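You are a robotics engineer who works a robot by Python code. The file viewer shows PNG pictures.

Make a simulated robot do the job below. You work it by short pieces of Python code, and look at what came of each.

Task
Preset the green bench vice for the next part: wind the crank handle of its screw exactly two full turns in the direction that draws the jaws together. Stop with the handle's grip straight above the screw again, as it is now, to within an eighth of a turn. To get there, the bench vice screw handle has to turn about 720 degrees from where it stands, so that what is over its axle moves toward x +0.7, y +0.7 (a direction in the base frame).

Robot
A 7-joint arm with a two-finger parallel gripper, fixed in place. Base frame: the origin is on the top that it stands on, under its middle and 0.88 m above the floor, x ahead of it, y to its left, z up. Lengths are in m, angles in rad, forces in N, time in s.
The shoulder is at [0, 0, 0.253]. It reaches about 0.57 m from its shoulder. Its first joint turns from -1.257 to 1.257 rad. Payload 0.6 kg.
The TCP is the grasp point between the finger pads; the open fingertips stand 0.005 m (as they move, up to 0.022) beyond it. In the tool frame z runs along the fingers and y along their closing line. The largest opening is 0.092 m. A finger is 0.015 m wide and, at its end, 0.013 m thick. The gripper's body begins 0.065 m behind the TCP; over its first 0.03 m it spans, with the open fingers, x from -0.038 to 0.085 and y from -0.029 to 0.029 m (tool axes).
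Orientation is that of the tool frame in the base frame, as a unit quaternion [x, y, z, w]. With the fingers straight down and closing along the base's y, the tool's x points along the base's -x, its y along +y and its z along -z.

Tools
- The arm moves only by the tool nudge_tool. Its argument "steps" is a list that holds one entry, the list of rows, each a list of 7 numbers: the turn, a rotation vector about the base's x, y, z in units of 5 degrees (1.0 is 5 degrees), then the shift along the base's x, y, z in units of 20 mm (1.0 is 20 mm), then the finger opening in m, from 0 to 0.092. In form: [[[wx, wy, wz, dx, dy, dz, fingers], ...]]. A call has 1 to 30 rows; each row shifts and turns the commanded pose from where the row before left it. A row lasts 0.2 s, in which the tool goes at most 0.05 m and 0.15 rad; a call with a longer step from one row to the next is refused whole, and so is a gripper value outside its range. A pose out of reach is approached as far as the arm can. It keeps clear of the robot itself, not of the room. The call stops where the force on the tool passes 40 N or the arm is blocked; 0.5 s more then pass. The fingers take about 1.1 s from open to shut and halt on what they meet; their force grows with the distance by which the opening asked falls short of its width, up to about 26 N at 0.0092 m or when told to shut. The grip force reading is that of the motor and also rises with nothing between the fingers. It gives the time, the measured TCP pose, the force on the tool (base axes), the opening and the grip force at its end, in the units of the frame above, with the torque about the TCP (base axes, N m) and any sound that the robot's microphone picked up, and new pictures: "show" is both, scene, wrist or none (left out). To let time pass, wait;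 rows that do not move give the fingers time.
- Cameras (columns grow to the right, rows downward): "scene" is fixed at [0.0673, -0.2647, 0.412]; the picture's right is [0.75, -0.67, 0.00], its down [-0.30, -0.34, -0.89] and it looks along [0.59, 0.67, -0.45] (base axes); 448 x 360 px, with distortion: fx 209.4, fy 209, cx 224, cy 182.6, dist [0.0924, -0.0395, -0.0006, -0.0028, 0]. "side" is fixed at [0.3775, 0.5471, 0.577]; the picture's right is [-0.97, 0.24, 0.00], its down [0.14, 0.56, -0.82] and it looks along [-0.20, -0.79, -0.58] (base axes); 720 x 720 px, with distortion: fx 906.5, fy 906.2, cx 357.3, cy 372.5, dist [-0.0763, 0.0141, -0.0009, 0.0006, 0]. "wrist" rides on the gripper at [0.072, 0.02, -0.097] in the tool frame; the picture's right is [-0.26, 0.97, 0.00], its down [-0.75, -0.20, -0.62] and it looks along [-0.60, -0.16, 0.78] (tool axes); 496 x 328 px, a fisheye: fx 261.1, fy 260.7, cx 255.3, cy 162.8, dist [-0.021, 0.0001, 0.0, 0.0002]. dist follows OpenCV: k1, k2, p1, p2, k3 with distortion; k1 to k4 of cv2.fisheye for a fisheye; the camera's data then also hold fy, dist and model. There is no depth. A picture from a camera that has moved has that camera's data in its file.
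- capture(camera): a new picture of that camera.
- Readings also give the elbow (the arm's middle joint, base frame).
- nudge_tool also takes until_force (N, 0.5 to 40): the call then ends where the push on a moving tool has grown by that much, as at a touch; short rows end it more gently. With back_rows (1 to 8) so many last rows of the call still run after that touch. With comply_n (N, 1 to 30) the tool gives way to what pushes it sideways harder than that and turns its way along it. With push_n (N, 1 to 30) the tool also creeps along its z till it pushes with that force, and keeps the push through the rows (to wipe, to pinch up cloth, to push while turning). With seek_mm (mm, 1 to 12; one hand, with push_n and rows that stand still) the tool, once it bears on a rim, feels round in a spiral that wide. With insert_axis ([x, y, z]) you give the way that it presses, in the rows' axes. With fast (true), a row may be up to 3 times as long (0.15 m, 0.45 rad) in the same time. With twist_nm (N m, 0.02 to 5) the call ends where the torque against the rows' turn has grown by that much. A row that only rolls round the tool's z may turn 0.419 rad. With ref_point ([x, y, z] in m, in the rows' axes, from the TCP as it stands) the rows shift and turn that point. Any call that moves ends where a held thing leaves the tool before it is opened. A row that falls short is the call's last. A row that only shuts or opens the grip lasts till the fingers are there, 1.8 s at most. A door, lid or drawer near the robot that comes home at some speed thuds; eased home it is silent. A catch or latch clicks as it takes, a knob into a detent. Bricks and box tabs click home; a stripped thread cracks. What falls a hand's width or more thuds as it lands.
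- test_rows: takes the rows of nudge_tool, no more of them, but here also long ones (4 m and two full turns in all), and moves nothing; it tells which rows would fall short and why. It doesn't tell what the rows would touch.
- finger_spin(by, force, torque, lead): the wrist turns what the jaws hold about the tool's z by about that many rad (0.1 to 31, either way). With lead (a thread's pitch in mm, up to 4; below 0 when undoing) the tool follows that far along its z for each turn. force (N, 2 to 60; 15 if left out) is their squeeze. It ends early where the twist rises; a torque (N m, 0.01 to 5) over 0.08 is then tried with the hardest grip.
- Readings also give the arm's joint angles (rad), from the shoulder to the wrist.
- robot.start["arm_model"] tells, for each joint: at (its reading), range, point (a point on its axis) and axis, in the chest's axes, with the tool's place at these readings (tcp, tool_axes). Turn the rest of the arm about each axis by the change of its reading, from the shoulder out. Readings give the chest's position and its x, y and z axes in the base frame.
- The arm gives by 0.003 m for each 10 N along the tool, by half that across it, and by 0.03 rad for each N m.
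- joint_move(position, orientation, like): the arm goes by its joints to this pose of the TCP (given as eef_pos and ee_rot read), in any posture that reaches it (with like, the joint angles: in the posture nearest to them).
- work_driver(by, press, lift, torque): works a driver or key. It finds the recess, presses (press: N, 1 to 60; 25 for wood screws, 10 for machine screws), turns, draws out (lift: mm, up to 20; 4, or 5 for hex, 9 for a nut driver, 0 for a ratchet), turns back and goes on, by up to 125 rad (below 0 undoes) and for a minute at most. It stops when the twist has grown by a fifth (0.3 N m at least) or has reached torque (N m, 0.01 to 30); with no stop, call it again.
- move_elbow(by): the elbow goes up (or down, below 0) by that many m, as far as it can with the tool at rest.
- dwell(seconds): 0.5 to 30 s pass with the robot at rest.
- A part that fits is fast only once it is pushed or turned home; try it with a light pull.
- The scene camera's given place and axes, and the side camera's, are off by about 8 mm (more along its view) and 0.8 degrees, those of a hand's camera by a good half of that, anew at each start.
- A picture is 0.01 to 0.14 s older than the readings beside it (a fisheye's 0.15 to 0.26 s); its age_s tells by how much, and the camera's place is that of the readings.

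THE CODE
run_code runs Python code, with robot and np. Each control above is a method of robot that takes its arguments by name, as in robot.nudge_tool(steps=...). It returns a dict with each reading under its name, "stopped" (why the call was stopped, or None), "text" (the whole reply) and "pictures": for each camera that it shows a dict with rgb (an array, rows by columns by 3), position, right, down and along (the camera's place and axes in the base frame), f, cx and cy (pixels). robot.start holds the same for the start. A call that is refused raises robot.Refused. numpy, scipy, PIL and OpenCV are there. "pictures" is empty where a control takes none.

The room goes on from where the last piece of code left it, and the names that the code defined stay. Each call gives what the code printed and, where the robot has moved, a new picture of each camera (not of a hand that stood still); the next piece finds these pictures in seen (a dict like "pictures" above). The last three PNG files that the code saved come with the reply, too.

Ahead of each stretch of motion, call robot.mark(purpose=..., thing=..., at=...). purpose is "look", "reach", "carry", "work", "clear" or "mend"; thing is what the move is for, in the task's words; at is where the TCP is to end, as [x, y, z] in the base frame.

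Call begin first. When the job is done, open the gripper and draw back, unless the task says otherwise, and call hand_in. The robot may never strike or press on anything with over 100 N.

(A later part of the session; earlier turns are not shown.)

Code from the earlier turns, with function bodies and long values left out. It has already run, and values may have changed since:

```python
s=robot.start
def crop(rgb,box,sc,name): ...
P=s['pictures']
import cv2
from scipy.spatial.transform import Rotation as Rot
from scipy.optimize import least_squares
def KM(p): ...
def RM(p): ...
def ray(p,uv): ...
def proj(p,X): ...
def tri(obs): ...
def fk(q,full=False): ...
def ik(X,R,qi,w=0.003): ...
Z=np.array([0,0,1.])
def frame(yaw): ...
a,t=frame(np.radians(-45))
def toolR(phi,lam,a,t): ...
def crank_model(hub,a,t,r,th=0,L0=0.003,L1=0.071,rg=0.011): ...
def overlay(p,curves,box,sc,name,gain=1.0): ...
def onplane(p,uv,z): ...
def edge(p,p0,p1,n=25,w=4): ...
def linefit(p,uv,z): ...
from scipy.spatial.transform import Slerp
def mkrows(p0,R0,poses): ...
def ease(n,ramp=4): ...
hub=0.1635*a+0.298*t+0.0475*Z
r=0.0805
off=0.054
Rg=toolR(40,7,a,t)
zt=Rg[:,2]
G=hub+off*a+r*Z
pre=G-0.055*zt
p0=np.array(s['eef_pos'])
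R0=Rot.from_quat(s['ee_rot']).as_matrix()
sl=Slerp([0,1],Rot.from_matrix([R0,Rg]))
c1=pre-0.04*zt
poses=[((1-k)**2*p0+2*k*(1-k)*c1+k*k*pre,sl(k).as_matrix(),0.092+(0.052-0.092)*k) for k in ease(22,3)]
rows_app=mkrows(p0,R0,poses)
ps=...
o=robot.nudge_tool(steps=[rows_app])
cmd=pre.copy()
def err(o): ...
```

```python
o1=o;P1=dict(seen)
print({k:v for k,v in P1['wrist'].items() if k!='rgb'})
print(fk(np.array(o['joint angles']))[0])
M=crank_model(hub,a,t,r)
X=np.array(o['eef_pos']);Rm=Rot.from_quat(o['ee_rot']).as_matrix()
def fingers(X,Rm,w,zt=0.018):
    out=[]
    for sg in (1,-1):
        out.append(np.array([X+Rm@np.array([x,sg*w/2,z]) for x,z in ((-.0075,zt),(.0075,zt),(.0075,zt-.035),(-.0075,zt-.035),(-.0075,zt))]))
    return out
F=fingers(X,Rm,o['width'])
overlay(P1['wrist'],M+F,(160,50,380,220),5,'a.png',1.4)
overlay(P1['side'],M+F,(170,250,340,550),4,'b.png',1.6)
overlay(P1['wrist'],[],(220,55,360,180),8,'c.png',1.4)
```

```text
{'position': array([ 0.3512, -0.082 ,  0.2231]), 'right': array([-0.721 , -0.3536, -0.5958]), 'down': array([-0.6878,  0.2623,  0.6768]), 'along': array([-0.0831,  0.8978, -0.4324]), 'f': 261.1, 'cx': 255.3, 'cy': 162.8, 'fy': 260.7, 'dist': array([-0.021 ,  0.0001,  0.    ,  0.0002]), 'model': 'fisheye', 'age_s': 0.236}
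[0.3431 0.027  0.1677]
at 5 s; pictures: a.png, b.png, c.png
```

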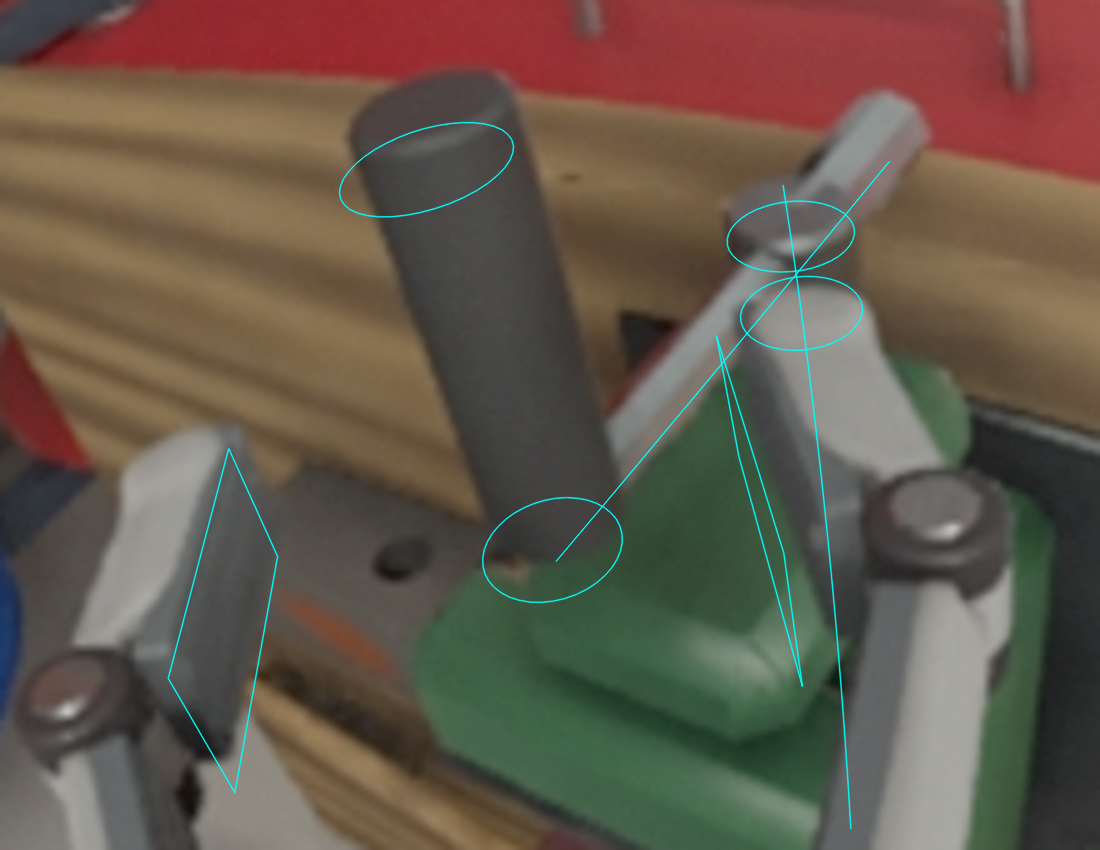

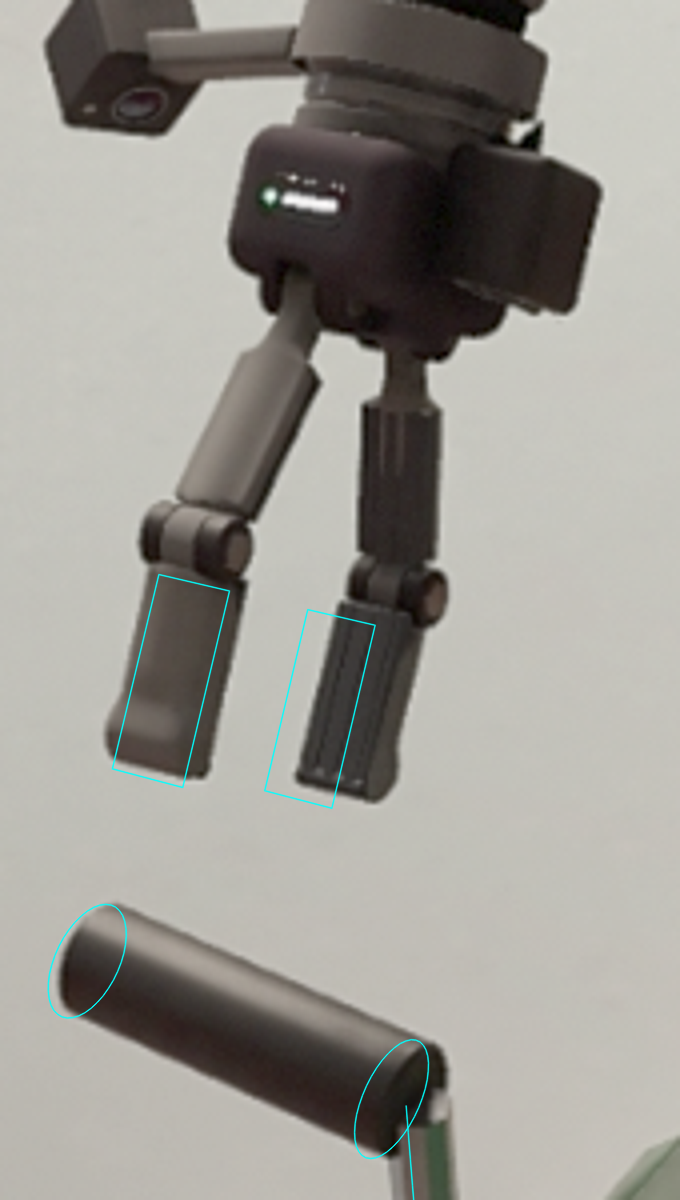

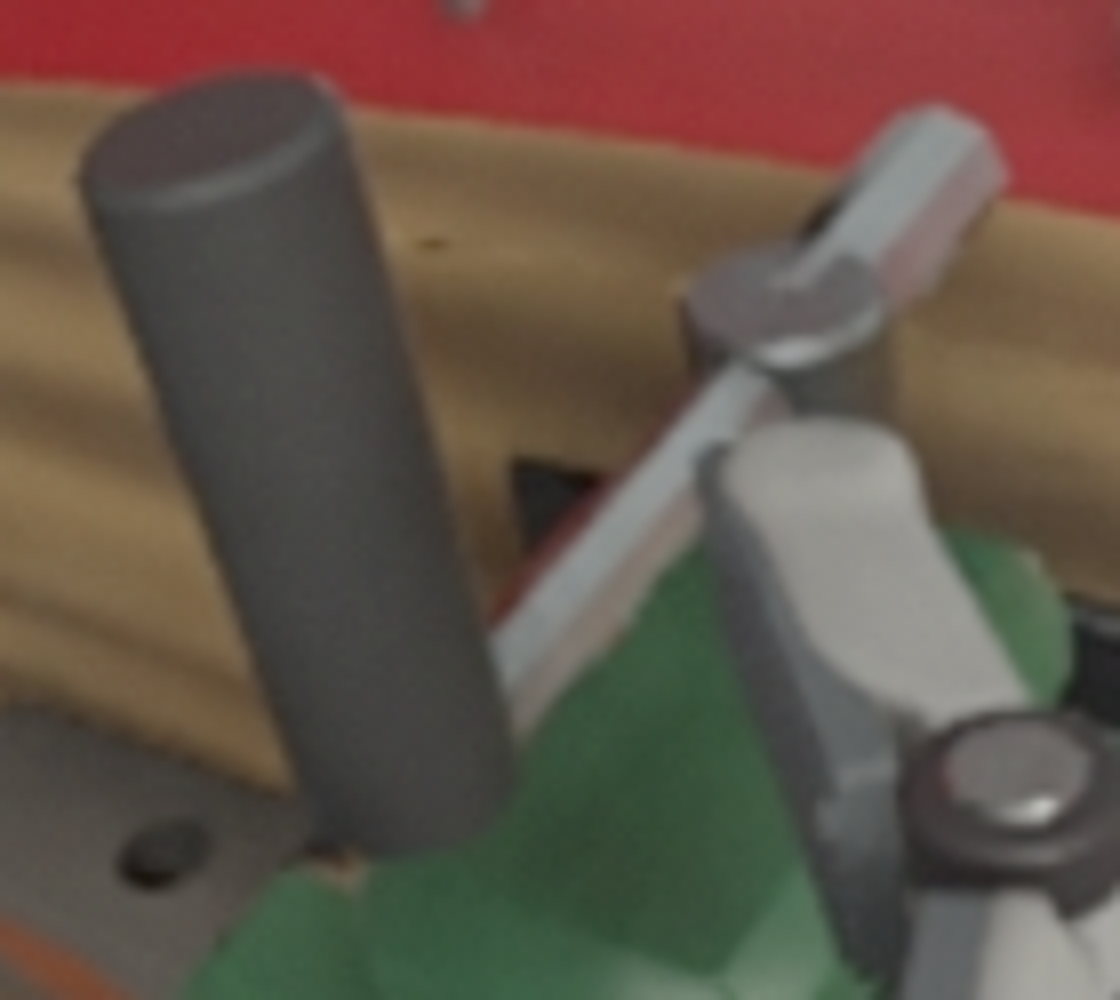

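```python
c=robot.capture(camera='wrist'); print(c['text']); W1=c['pictures']['wrist']; print(W1['position'])
print(np.abs(W1['rgb'].astype(float)-P1['wrist']['rgb']).mean())
overlay(W1,[],(160,50,380,220),5,'a.png',1.4)
overlay(P['wrist'],[],(110,100,430,250),4,'b.png',1.6)
overlay(P1['side'],[],(185,365,295,460),10,'c.png',2.0)
```

```text
taken
[ 0.3512 -0.082   0.2231]
0.9127143161552583
at 5 s; pictures: a.png, b.png, c.png
```

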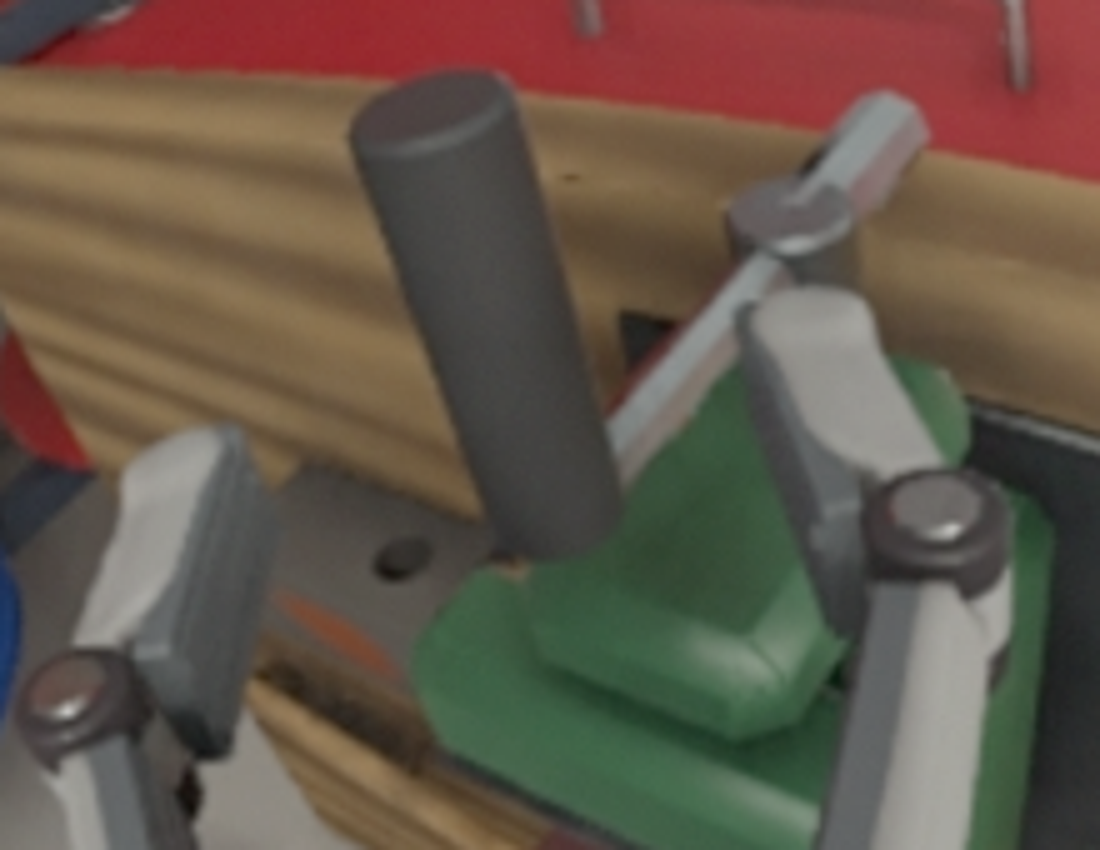

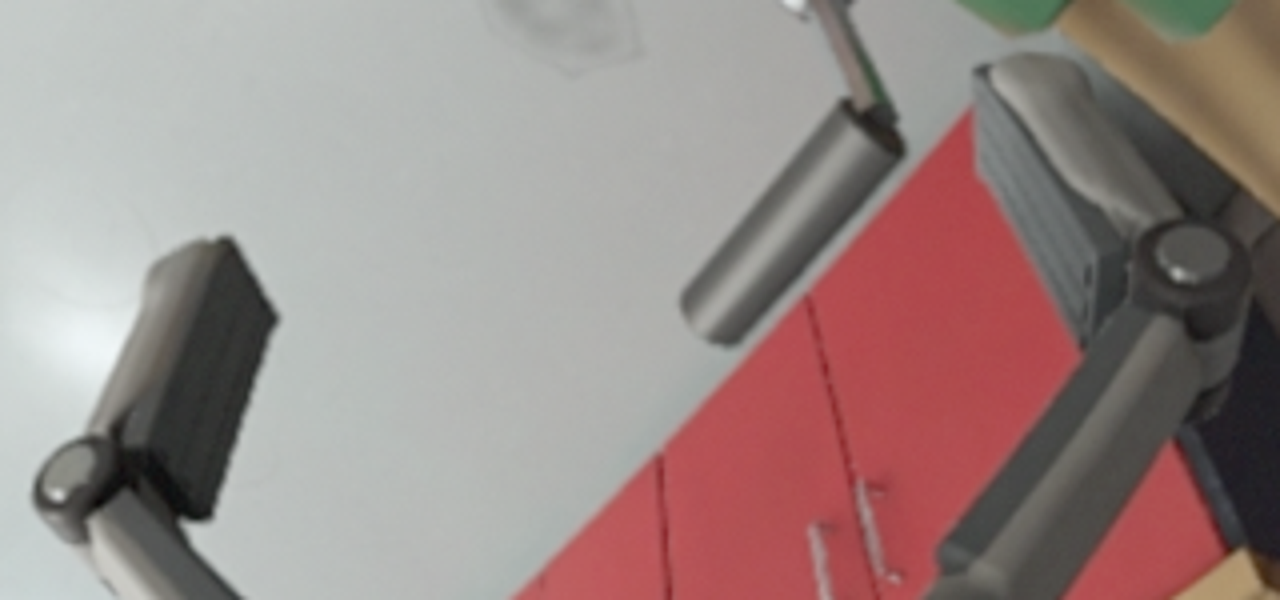

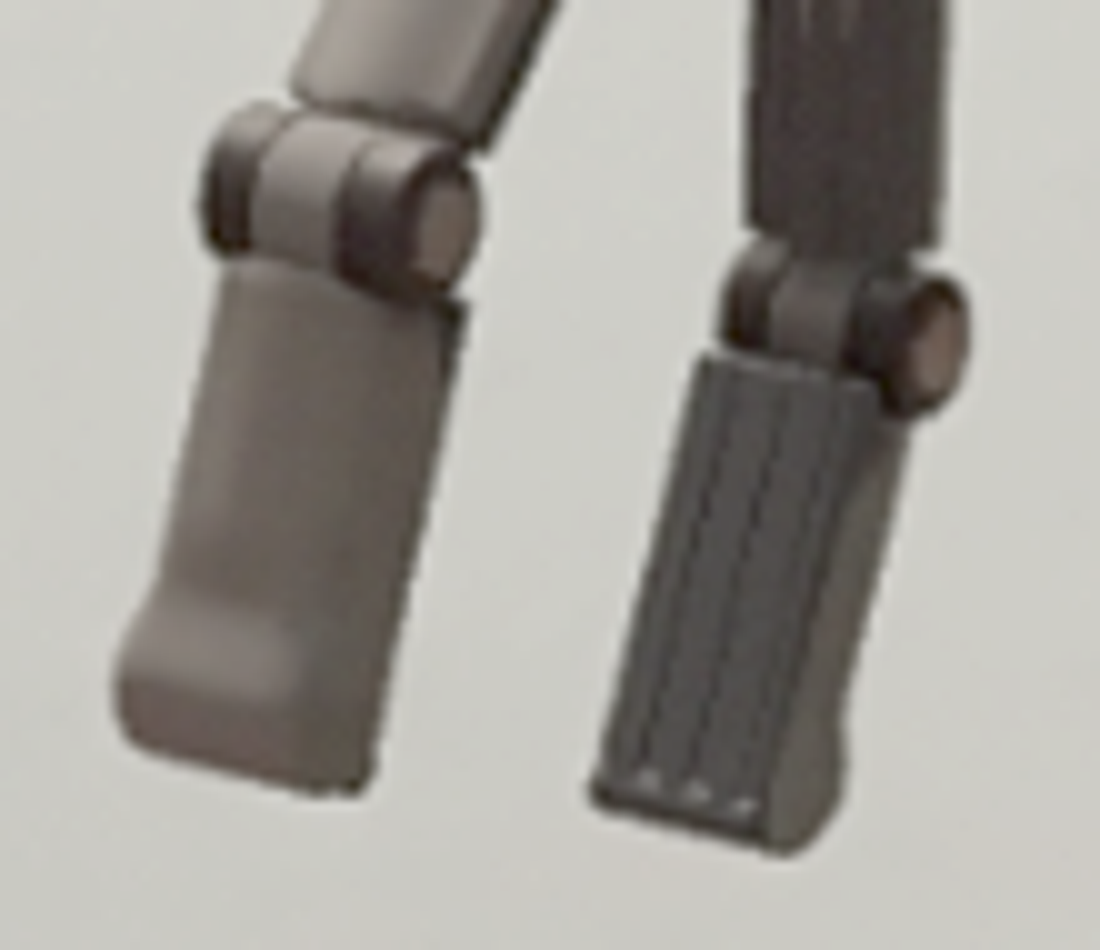

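```python
def zz(box,sc): return lambda X,Y:np.array([box[0]+X/sc-.5,box[1]+Y/sc-.5])
w1=zz((160,50),5);w0=zz((110,100),4);s1=zz((185,365),10);s0=zz((270,150),4);sc_=zz((170,465),6);wc=zz((270,65),9);ec=zz((175,190),14);w1b=zz((220,55),8)
T0=(np.array(s['eef_pos']),R0);T1=(np.array(o1['eef_pos']),Rot.from_quat(o1['ee_rot']).as_matrix())
def adj(p,e,T=None):
    q=dict(p);B=np.eye(3) if T is None else T[1]
    dR=Rot.from_rotvec(B@e[3:]).as_matrix();q['position']=p['position']+B@e[:3]
    for k in('right','down','along'):q[k]=dR@p[k]
    return q
names=['ha','ht','hz','r','th','L0','L1','rg','hi','ky0','kz0','ky1','kz1','kx','z0','z1','px','dw']
x0=np.array([.170,.298,.0475,.0805,0,-.004,.066,.0105,-.018,.052,-.034,.032,-.02,.009,.005,.016,.007,0.])
sg0=np.array([1,1,1,1,.01,1,1,1,1,.01,.01,.01,.01,.003,.001,.004,.001,.001])
sil={'side':np.r_[edge(P['side'],(205,478),(270,507),6,w=3),edge(P['side'],(192,505),(262,536),6,w=3)],
 'w0':np.r_[edge(P['wrist'],(283,171),(316,129),6,w=3),edge(P['wrist'],(298,183),(333,143),6,w=2)],
 'w1':np.array([w1b(110,280),w1b(200,530),w1b(285,760),w1b(365,180),w1b(440,480),w1b(505,720)])}
def unpack(x):
    d=dict(zip(names,x));e=x[len(names):]
    cams={'side':adj(P['side'],e[0:6]),'scene':adj(P['scene'],e[6:12]),'w0':adj(P['wrist'],e[12:18],T0),'w1':adj(adj(W1,e[12:18],T1),np.r_[e[18:21],0,0,0])}
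    return d,e,cams
def res(x,show=False):
    d,e,C=unpack(x);H=d['ha']*a+d['ht']*t+d['hz']*Z;Gc=H+d['r']*(np.cos(d['th'])*Z+np.sin(d['th'])*t)
    t0=lambda *v:T0[0]+T0[1]@np.array(v);t1=lambda *v:T1[0]+e[18:21]+T1[1]@np.array(v)
    h0=.046+d['dw'];h1=.02585+d['dw']
    ob=[('w1',Gc+d['L1']*a,w1b(213,143),.7),('w1',H,w1b(785,305),.7),
    ('w1',t1(d['kx'],-d['ky1'],d['kz1']),w1(68,695),.7),('w1',t1(d['kx'],d['ky1'],d['kz1']),w1(938,508),.7),
    ('w1',t1(d['px'],-h1,d['z1']),w1(238,428),1),('w1',t1(d['px'],h1,d['z1']),w1(738,312),1),('w1',t1(-d['px'],-h1,d['z1']),w1(280,520),2),
    ('w0',t0(d['kx'],-d['ky0'],d['kz0']),w0(72,475),.7),('w0',t0(d['kx'],d['ky0'],d['kz0']),w0(1190,255),.7),
    ('w0',t0(d['px'],-h0,d['z0']),w0(228,237),1),('w0',t0(d['px'],h0,d['z0']),w0(975,70),1),('w0',t0(-d['px'],-h0,d['z0']),w0(279,318),1),('w0',t0(-d['px'],h0,d['z0']),w0(975,165),1),
    ('side',t1(-d['kx'],-d['ky1'],d['kz1']),s1(440,225),.7),('side',t1(-d['kx'],d['ky1'],d['kz1']),s1(935,345),.7),
    ('side',t1(d['px'],h1,d['z1']),s1(590,800),1),('side',t1(-d['px'],h1,d['z1']),s1(765,845),1),('side',t1(-d['px'],-h1,d['z1']),s1(365,795),1),
    ('side',t0(0,d['ky0'],d['kz0']),s0(415,760),1.5),('side',t0(-d['px'],-h0,d['z0']),s0(230,642),1),('side',t0(d['px'],-h0,d['z0']),s0(306,633),1),
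    ('side',Gc+d['L0']*a,sc_(620,358),1),('side',Gc+d['L1']*a,sc_(143,148),1),('side',H,sc_(618,818),1.5),('side',H+d['hi']*a,sc_(730,856),1.5),
    ('w0',Gc+d['L1']*a,wc(160,1035),.7),('w0',Gc+d['L0']*a,wc(520,605),.7),('w0',H,wc(345,312),.8),('w0',H+d['hi']*a,wc(435,225),.8),
    ('scene',Gc+d['L1']*a,ec(852,220),.6),('scene',H+d['hi']*a/2,ec(445,565),.8),('scene',t0(0,-d['ky0'],d['kz0']),zz((150,90),8)(490,672),.8),('scene',t0(0,d['ky0'],d['kz0']),zz((150,90),8)(212,542),.8)]
    out=[]
    for cn,X,uv,sd in ob:
        rr=proj(C[cn],X)[0]-uv;out+=list(rr/sd)
        if show:print(cn,rr.round(1),end='; ')
    for cn,uvs in sil.items():
        for uv in uvs:
            oo,dd=ray(C[cn],uv);n=np.cross(dd,a);n/=np.linalg.norm(n);out.append((abs(n@(oo-Gc))-d['rg'])/0.001)
    pr=np.r_[[.005]*3,[.009]*3,[.005]*3,[.009]*3,[.003]*3,[.005]*3,[.001]*3]
    return np.r_[out,e/pr,(x[:len(names)]-x0)/sg0]
f=least_squares(res,np.r_[x0,np.zeros(21)],x_scale=0.001);res(f.x,True)
sd=np.sqrt(np.diag(np.linalg.inv(f.jac.T@f.jac)))
print('\ncost',f.cost)
for n,v,e_ in zip(names,f.x,sd):print(n,'%.4f +- %.4f'%(v,e_))
print(f.x[len(names):])
```

```text
w1 [-0.4  0.3]; w1 [ 0.3 -0.3]; w1 [ 2.3 -0.3]; w1 [1.7 0.7]; w1 [1.3 0.3]; w1 [1.1 0.1]; w1 [2.  2.5]; w0 [-2.  0.]; w0 [-1.5 -0.1]; w0 [-1.2  0. ]; w0 [-2.2 -1. ]; w0 [-2.1 -0.1]; w0 [-0.6  0.1]; side [-0.2  0.2]; side [1.1 0.6]; side [0.1 0.4]; side [-1.3  0. ]; side [ 0.2 -0.2]; side [-0.1 -0.5]; side [-0.2 -0.1]; side [ 0.1 -0.4]; side [-0.9  0.3]; side [-0.5 -0.4]; side [ 0.8 -1.8]; side [0.4 0.8]; w0 [-0.1 -0.2]; w0 [ 0.4 -0.2]; w0 [1.7 0.5]; w0 [-0.6 -0.2]; scene [-0.1  0.3]; scene [0.7 0.3]; scene [-0.1  0.1]; scene [-0.3 -1. ]; 
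cost 42.809812402916904
ha 0.1735 +- 0.0008
ht 0.3012 +- 0.0008
hz 0.0431 +- 0.0017
r 0.0815 +- 0.0009
th 0.0006 +- 0.0056
L0 -0.0048 +- 0.0008
L1 0.0660 +- 0.0008
rg 0.0107 +- 0.0002
hi -0.0167 +- 0.0010
ky0 0.0561 +- 0.0006
kz0 -0.0353 +- 0.0009
ky1 0.0366 +- 0.0004
kz1 -0.0173 +- 0.0009
kx 0.0084 +- 0.0004
z0 0.0041 +- 0.0008
z1 0.0220 +- 0.0010
px 0.0072 +- 0.0002
dw 0.0012 +- 0.0004
[ 0.0053 -0.0006 -0.0003  0.0036 -0.0042 -0.0006 -0.0027 -0.0028  0.0037
 -0.0024  0.0011 -0.0031  0.0001 -0.003   0.     -0.0066 -0.0008  0.0004
  0.0001 -0.0019  0.0015]
at 5 s; pictures: none, as the robot has not moved
```

```python
sb=zz((500,180),3)
be={'side':np.r_[edge(P['side'],(424,512),(568,323),8,w=4),edge(P['side'],(266,716),(300,672),3,w=4)],'w0':edge(P['wrist'],(205,5),(305,59),6,w=4),'scene':edge(P['scene'],(178,352),(198,262),5,w=2)}
ring=[sb(*v) for v in((85,935),(140,1020),(220,1080),(320,1115),(420,1124),(510,1105),(590,1055))]
for cn in be:print(cn,[round(float(onplane(unpack(f.x)[2][cn],u,0)@a),4) for u in be[cn]])
def res2(x,show=False):
    d,e,C=unpack(x[:-2]);out=[]
    for cn in('side','w0'):
        out+=[(onplane(C[cn],u,0)@a-x[-2])/.0015 for u in be[cn]]
    out+=[(np.linalg.norm(onplane(C['side'],u,0)[:2])-x[-1])/.001 for u in ring[1:]]
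    if show:print(np.round(out,1))
    return np.r_[res(x[:-2]),out]
f2=least_squares(res2,np.r_[f.x,.14,.08],x_scale=0.001,loss='soft_l1');res2(f2.x,True)
sd=np.sqrt(np.diag(np.linalg.inv(f2.jac.T@f2.jac)))
for n,v,e_ in list(zip(names,f2.x,sd))[:9]:print(n,'%.4f +- %.4f'%(v,e_))
print(f2.x[len(names):])
d,e,C=unpack(f2.x[:-2]);H=d['ha']*a+d['ht']*t+d['hz']*Z
M=crank_model(H-0.009*a,a,t,d['r'],0,d['L0']+.009,d['L1']+.009,d['rg'])
overlay(C['w1'],M,(220,55,360,180),7,'a.png',1.4);overlay(C['side'],M,(170,465,330,665),5,'b.png',1.5)
```

```text
side [0.1395, 0.1391, 0.1398, 0.1393, 0.1401, 0.1397, 0.1402, 0.1397, 0.1397, 0.1397, 0.1389]
w0 [0.1385, 0.1388, 0.1387, 0.1392, 0.1389, 0.1395]
scene [0.1473, 0.1474, 0.1481, 0.1482, 0.1478]
[ 0.  -0.3  0.2 -0.1  0.3  0.1  0.4  0.   0.2  0.2 -0.3 -0.4 -0.2 -0.2
  0.  -0.2  0.2 -1.5  0.3  0.6  0.7 -0.4 -0.2]
ha 0.1732 +- 0.0010
ht 0.3010 +- 0.0008
hz 0.0441 +- 0.0021
r 0.0811 +- 0.0011
th -0.0011 +- 0.0066
L0 -0.0044 +- 0.0010
L1 0.0659 +- 0.0009
rg 0.0107 +- 0.0002
hi -0.0163 +- 0.0012
[ 0.006  -0.0021 -0.0007  0.0041 -0.0027 -0.0014 -0.002  -0.0021  0.0029
 -0.002   0.0006 -0.0021 -0.0003 -0.0032  0.0005 -0.006  -0.001  -0.0006
 -0.0001 -0.0019  0.0018  0.1396  0.0837]
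at 5 s; pictures: a.png, b.png
```

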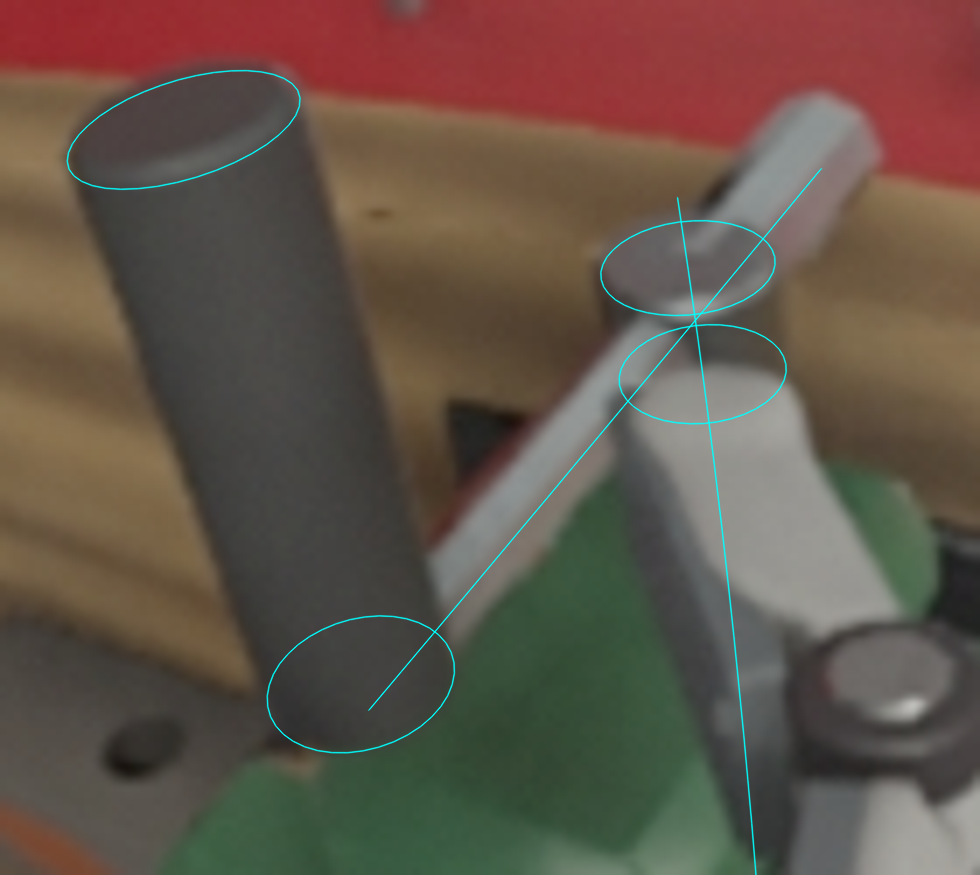

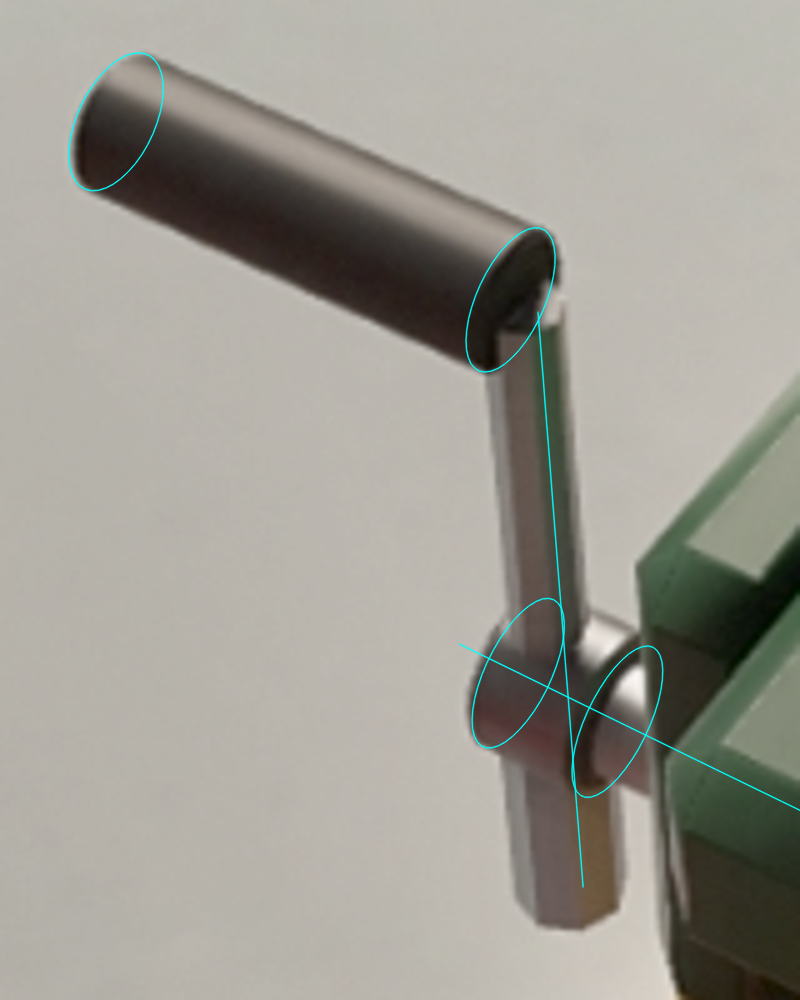

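```python
r=0.0808; Cc=0.221*a+0.301*t+0.0444*Z; G=Cc+r*Z
now=np.array(o1['eef_pos'])+[0,-.001,.001]
new=cmd+(G-now)
print(G,Rg.T@(G-now))
robot.mark(purpose="reach",thing="the grip of the vice's crank handle",at=[float(v) for v in G])
poses=[(cmd+(new-cmd)*k,Rg,0.052-0.012*k) for k in ease(7,2)]
o=robot.nudge_tool(steps=[mkrows(cmd,Rg,poses)]); cmd=new; print(o['text']); print(err(o), np.array(o['eef_pos'])-G)
```

```text
[0.3691 0.0566 0.1252] [ 0.0054 -0.0026  0.0614]
time_s: 7.5
eef_pos: [0.3729, 0.0594, 0.1254]
ee_rot: [0.874, -0.341, 0.077, -0.337]
force: [0.2, 0.3, -0.1]
wrist_torque: [0.02, -0.03, -0.01]
width: 0.0401
grip_force: 0.1
joint angles: [0.101, 0.86, -0.244, 1.4, -0.923, 0.372, -2.047]
elbow: [0.1598, -0.0238, 0.3623]
joints allow a turn about the tool's z of: [6.283, -1.222]
chest position: [0.0008, 0.0004, 0.2522]
chest axes: [[1.0, 0.0, 0.0], [0.0, 1.0, 0.0], [0.0, 0.0, 1.0]]
(array([0.0005, 0.0011, 0.0011]), array([ 0.0227,  0.1256, -0.135 ])) [0.0038 0.0028 0.0002]
at 7 s; pictures: scene, wrist, side
```

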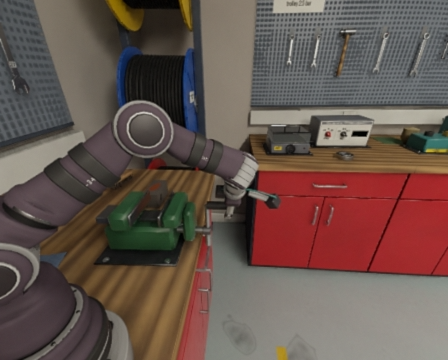

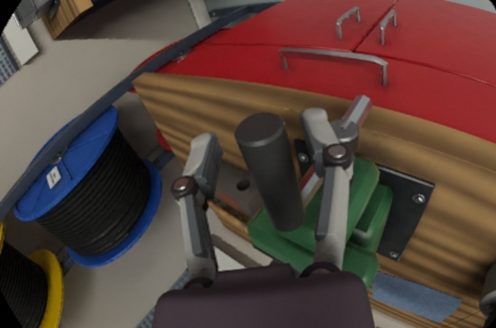

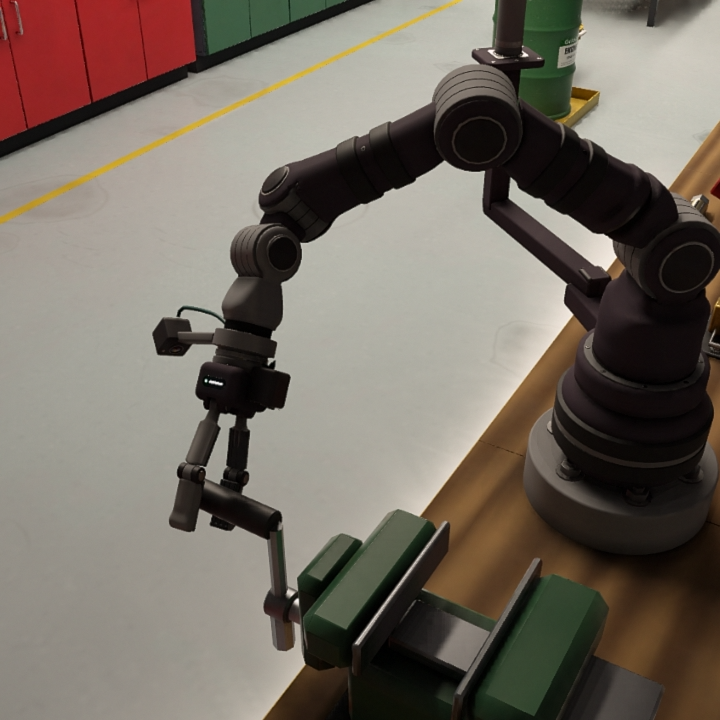

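```python
o2=o;P2=dict(seen);T2=(np.array(o2['eef_pos']),Rot.from_quat(o2['ee_rot']).as_matrix())
W2=adj(P2['wrist'],e[12:18],T2)
F=fingers(T2[0],T2[1],0.0401+.002,0.022)
overlay(W2,M+F,(165,85,385,245),5,'a.png',1.4)
overlay(adj(P2['side'],e[:6]),M+F,(160,440,300,550),8,'b.png',1.9)
overlay(W2,[],(165,85,385,245),5,'c.png',1.4)
print(fk(np.array(o2['joint angles']))[0],cmd)
```

```text
[0.373  0.0597 0.125 ] [0.3724 0.0583 0.1243]
at 7 s; pictures: a.png, b.png, c.png
```

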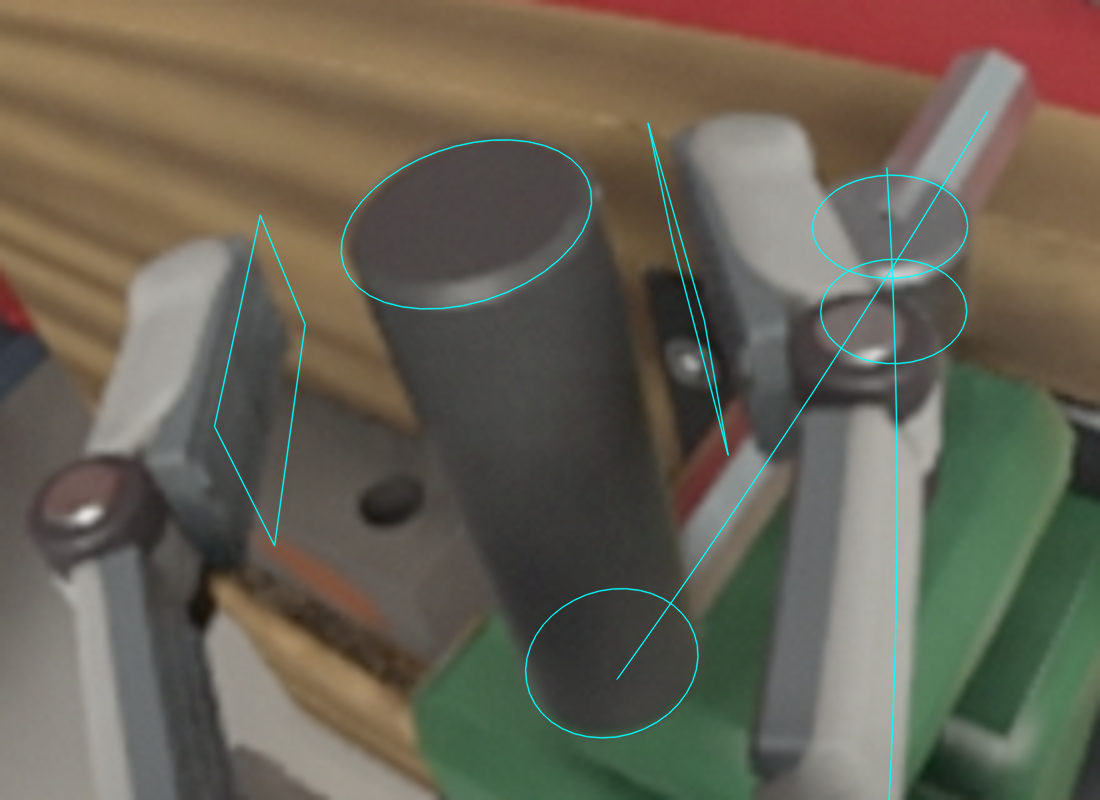

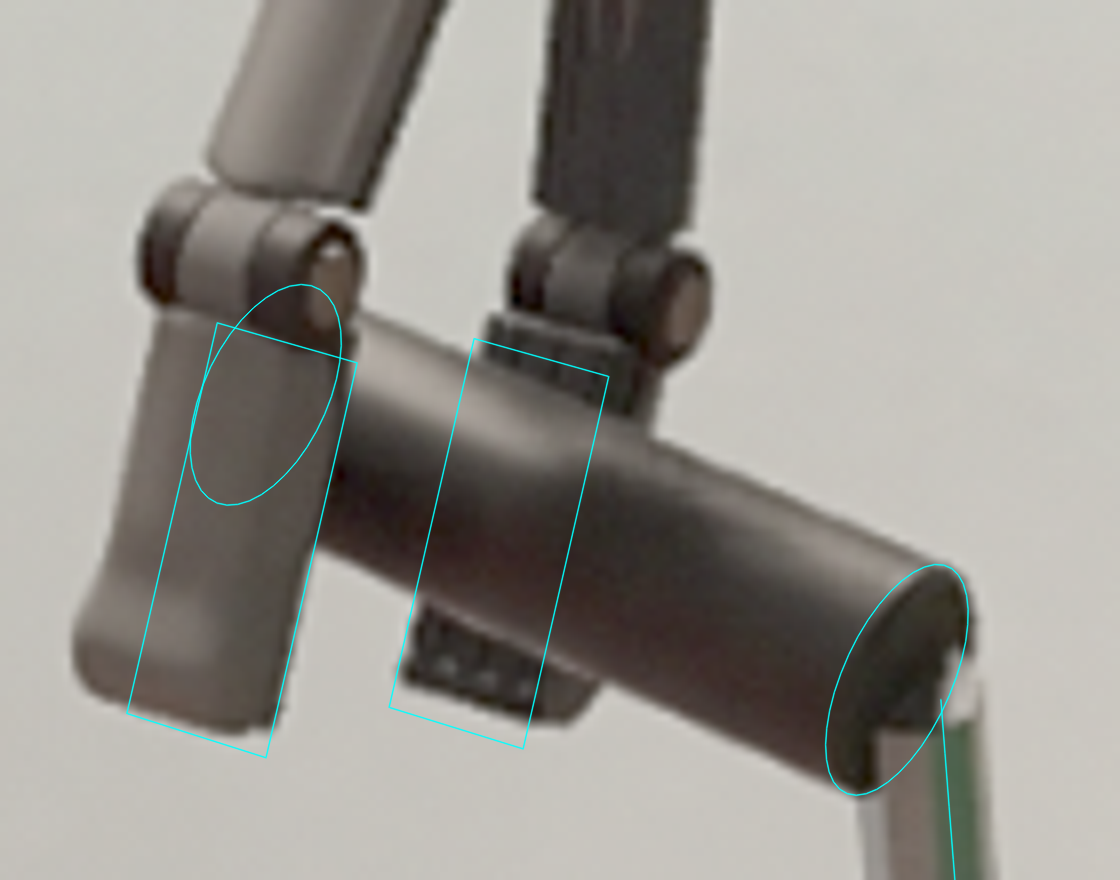

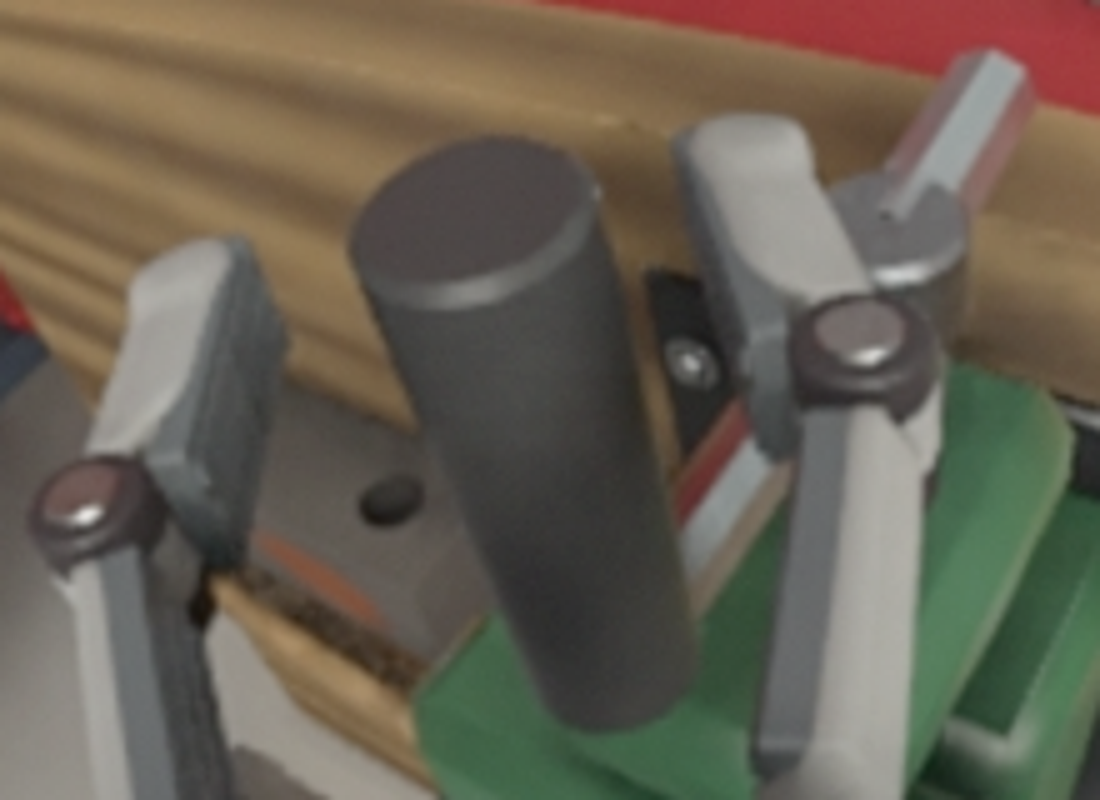

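```python
new=cmd+0.0038*Rg[:,1]
wg=0.0145
robot.mark(purpose="reach",thing="the grip of the vice's crank handle",at=[float(v) for v in new])
poses=[(cmd+(new-cmd)*k,Rg,w) for k,w in((.5,.032),(1,.024),(1,wg),(1,wg),(1,wg),(1,wg))]
o=robot.nudge_tool(steps=[mkrows(cmd,Rg,poses)]); cmd=new; print(o['text']); print(err(o))
ATZ=np.array([a,t,Z])
print('F atz',ATZ@o['force'],'F tool',Rg.T@o['force'],'T atz',ATZ@o['wrist_torque'])
```

```text
time_s: 9.5
eef_pos: [0.37, 0.0558, 0.1242]
ee_rot: [0.874, -0.341, 0.076, -0.337]
force: [1.2, 0.4, 2.5]
mean force: [0.74, 0.4, 1.32]
wrist_torque: [-0.11, 0.14, 0.11]
width: 0.021
grip_force: 16.4
joint angles: [0.106, 0.859, -0.251, 1.417, -0.929, 0.365, -2.065]
elbow: [0.1561, -0.0226, 0.3616]
joints allow a turn about the tool's z of: [6.283, -1.047]
chest position: [0.0008, 0.0004, 0.2522]
chest axes: [[1.0, 0.0, 0.0], [0.0, 1.0, 0.0], [0.0, 0.0, 1.0]]
(array([-0.0003, -0.0005,  0.0023]), array([ 0.0616,  0.2258, -0.0964]))
F atz [0.5657 1.1314 2.5   ] F tool [ 0.4167 -2.4736 -1.248 ] T atz [-0.1768  0.0212  0.11  ]
at 10 s; pictures: scene, wrist, side
```

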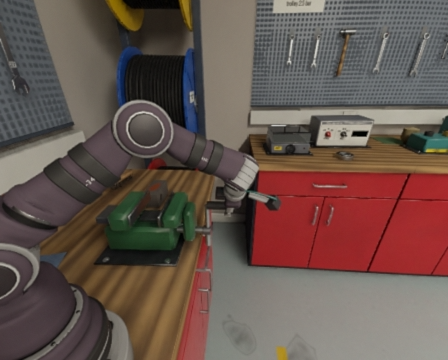

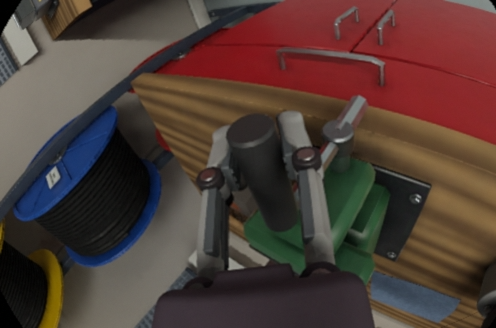

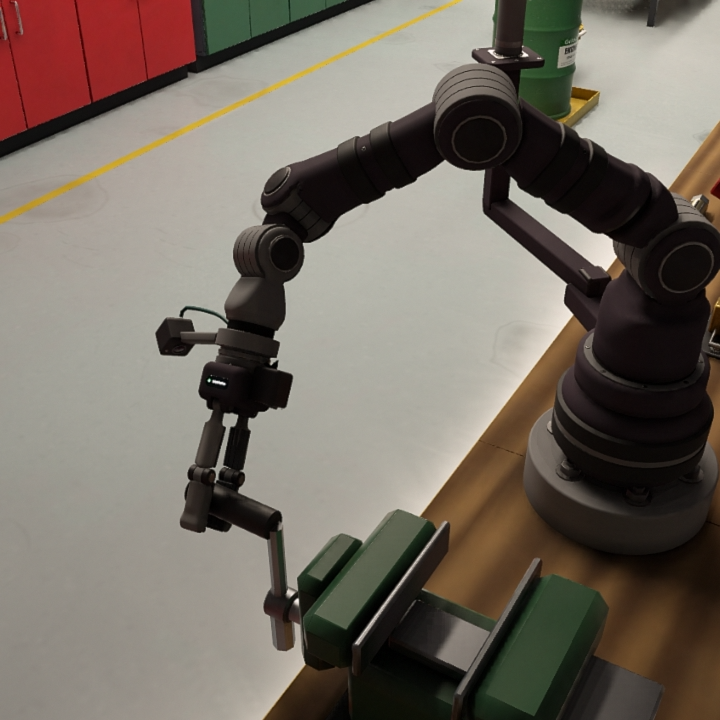

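```python
Cc=cmd-r*Z+np.array([0,0,0.0002]); th=0.
def cpos(thd): 
    h=np.radians(thd);return Cc+r*(np.cos(h)*Z+np.sin(h)*t)
log=[]
def wind(to,n,ramp=2):
    global cmd,th,o
    poses=[(cpos(th+(to-th)*k),Rg,wg) for k in ease(n,ramp)]
    o=robot.nudge_tool(steps=[mkrows(cmd,Rg,poses)])
    print(o['text'])
    if o['stopped'] is None: cmd=poses[-1][0];th=to
    h=np.radians(to);u=np.cos(h)*Z+np.sin(h)*t;v=-np.sin(h)*Z+np.cos(h)*t;B=np.array([a,u,v])
    dd=np.array(o['eef_pos'])-Cc
    print('stopped',o['stopped'],'F axial/radial/tangent',B@o['force'],'pos err',B@(np.array(o['eef_pos'])-cmd),'angle',np.degrees(np.arctan2(dd@t,dd@Z))%360,'T atz',ATZ@o['wrist_torque'],'rot err',ATZ@err(o)[1])
    log.append((to,o))
robot.mark(purpose="work",thing="the vice's crank handle: two full turns to draw the jaws together",at=[float(v) for v in cpos(720)])
wind(90,15)
```

```text
time_s: 12.9
eef_pos: [0.4295, 0.1177, 0.0573]
ee_rot: [0.871, -0.346, 0.076, -0.341]
force: [9.7, 4.6, 0.1]
wrist_torque: [0.05, 0.09, -0.04]
width: 0.0225
grip_force: 18.2
joint angles: [0.035, 1.435, 0.007, 0.604, -0.696, 0.548, -1.88]
elbow: [0.1918, -0.0075, 0.2563]
joints allow a turn about the tool's z of: [6.283, -1.396]
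chest position: [0.0008, 0.0004, 0.2522]
chest axes: [[1.0, 0.0, 0.0], [0.0, 1.0, 0.0], [0.0, 0.0, 1.0]]
stops so far: 1, the hardest at 43 N
stopped in row 15: the force on the tool passed its limit at 43 N (the readings are from after the stop); the commanded pose is now the measured one
stopped stopped in row 15: the force on the tool passed its limit at 43 N (the readings are from after the stop); the commanded pose is now the measured one F axial/radial/tangent [ 3.6062 10.1116 -0.1   ] pos err [-0.0016  0.0853  0.0646] angle 79.36014634799052 T atz [-0.0283  0.099  -0.04  ] rot err [ 0.273   0.6077 -0.6785]
at 13 s; hardest force stop 43 N; pictures: scene, wrist, side
```

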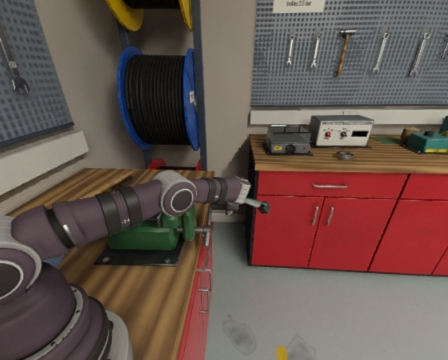

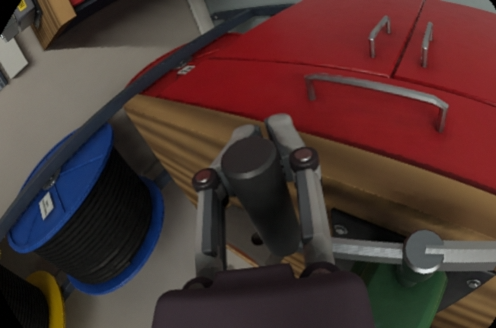

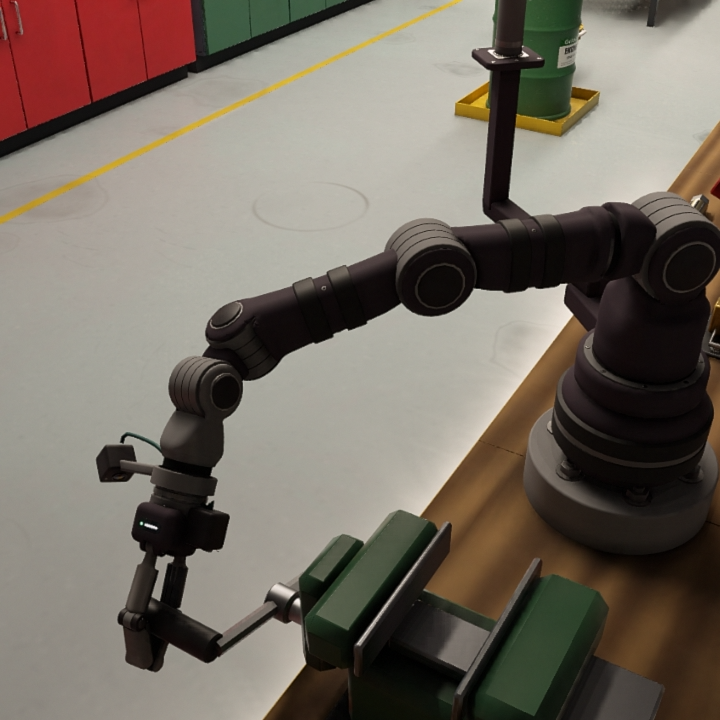

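```python
o3=o;P3=dict(seen);cmd=np.array(o['eef_pos']);Rc=Rot.from_quat(o['ee_rot']).as_matrix()
T3=(cmd.copy(),Rc.copy())
W3=adj(robot.capture(camera='wrist')['pictures']['wrist'],e[12:18],T3)
def MM(thd): return crank_model(H-0.009*a,a,t,d['r'],np.radians(thd),d['L0']+.009,d['L1']+.009,d['rg'])
overlay(W3,MM(76),(170,90,496,300),4,'a.png',1.4)
overlay(adj(P3['side'],e[:6]),MM(76),(100,530,330,690),5,'b.png',1.9)
overlay(P3['scene'],[],(140,160,290,270),7,'c.png',1.4)
print(fk(np.array(o['joint angles']))[0],cmd)
```

```text
[0.4307 0.1182 0.0558] [0.4295 0.1177 0.0573]
at 13 s; pictures: a.png, b.png, c.png
```

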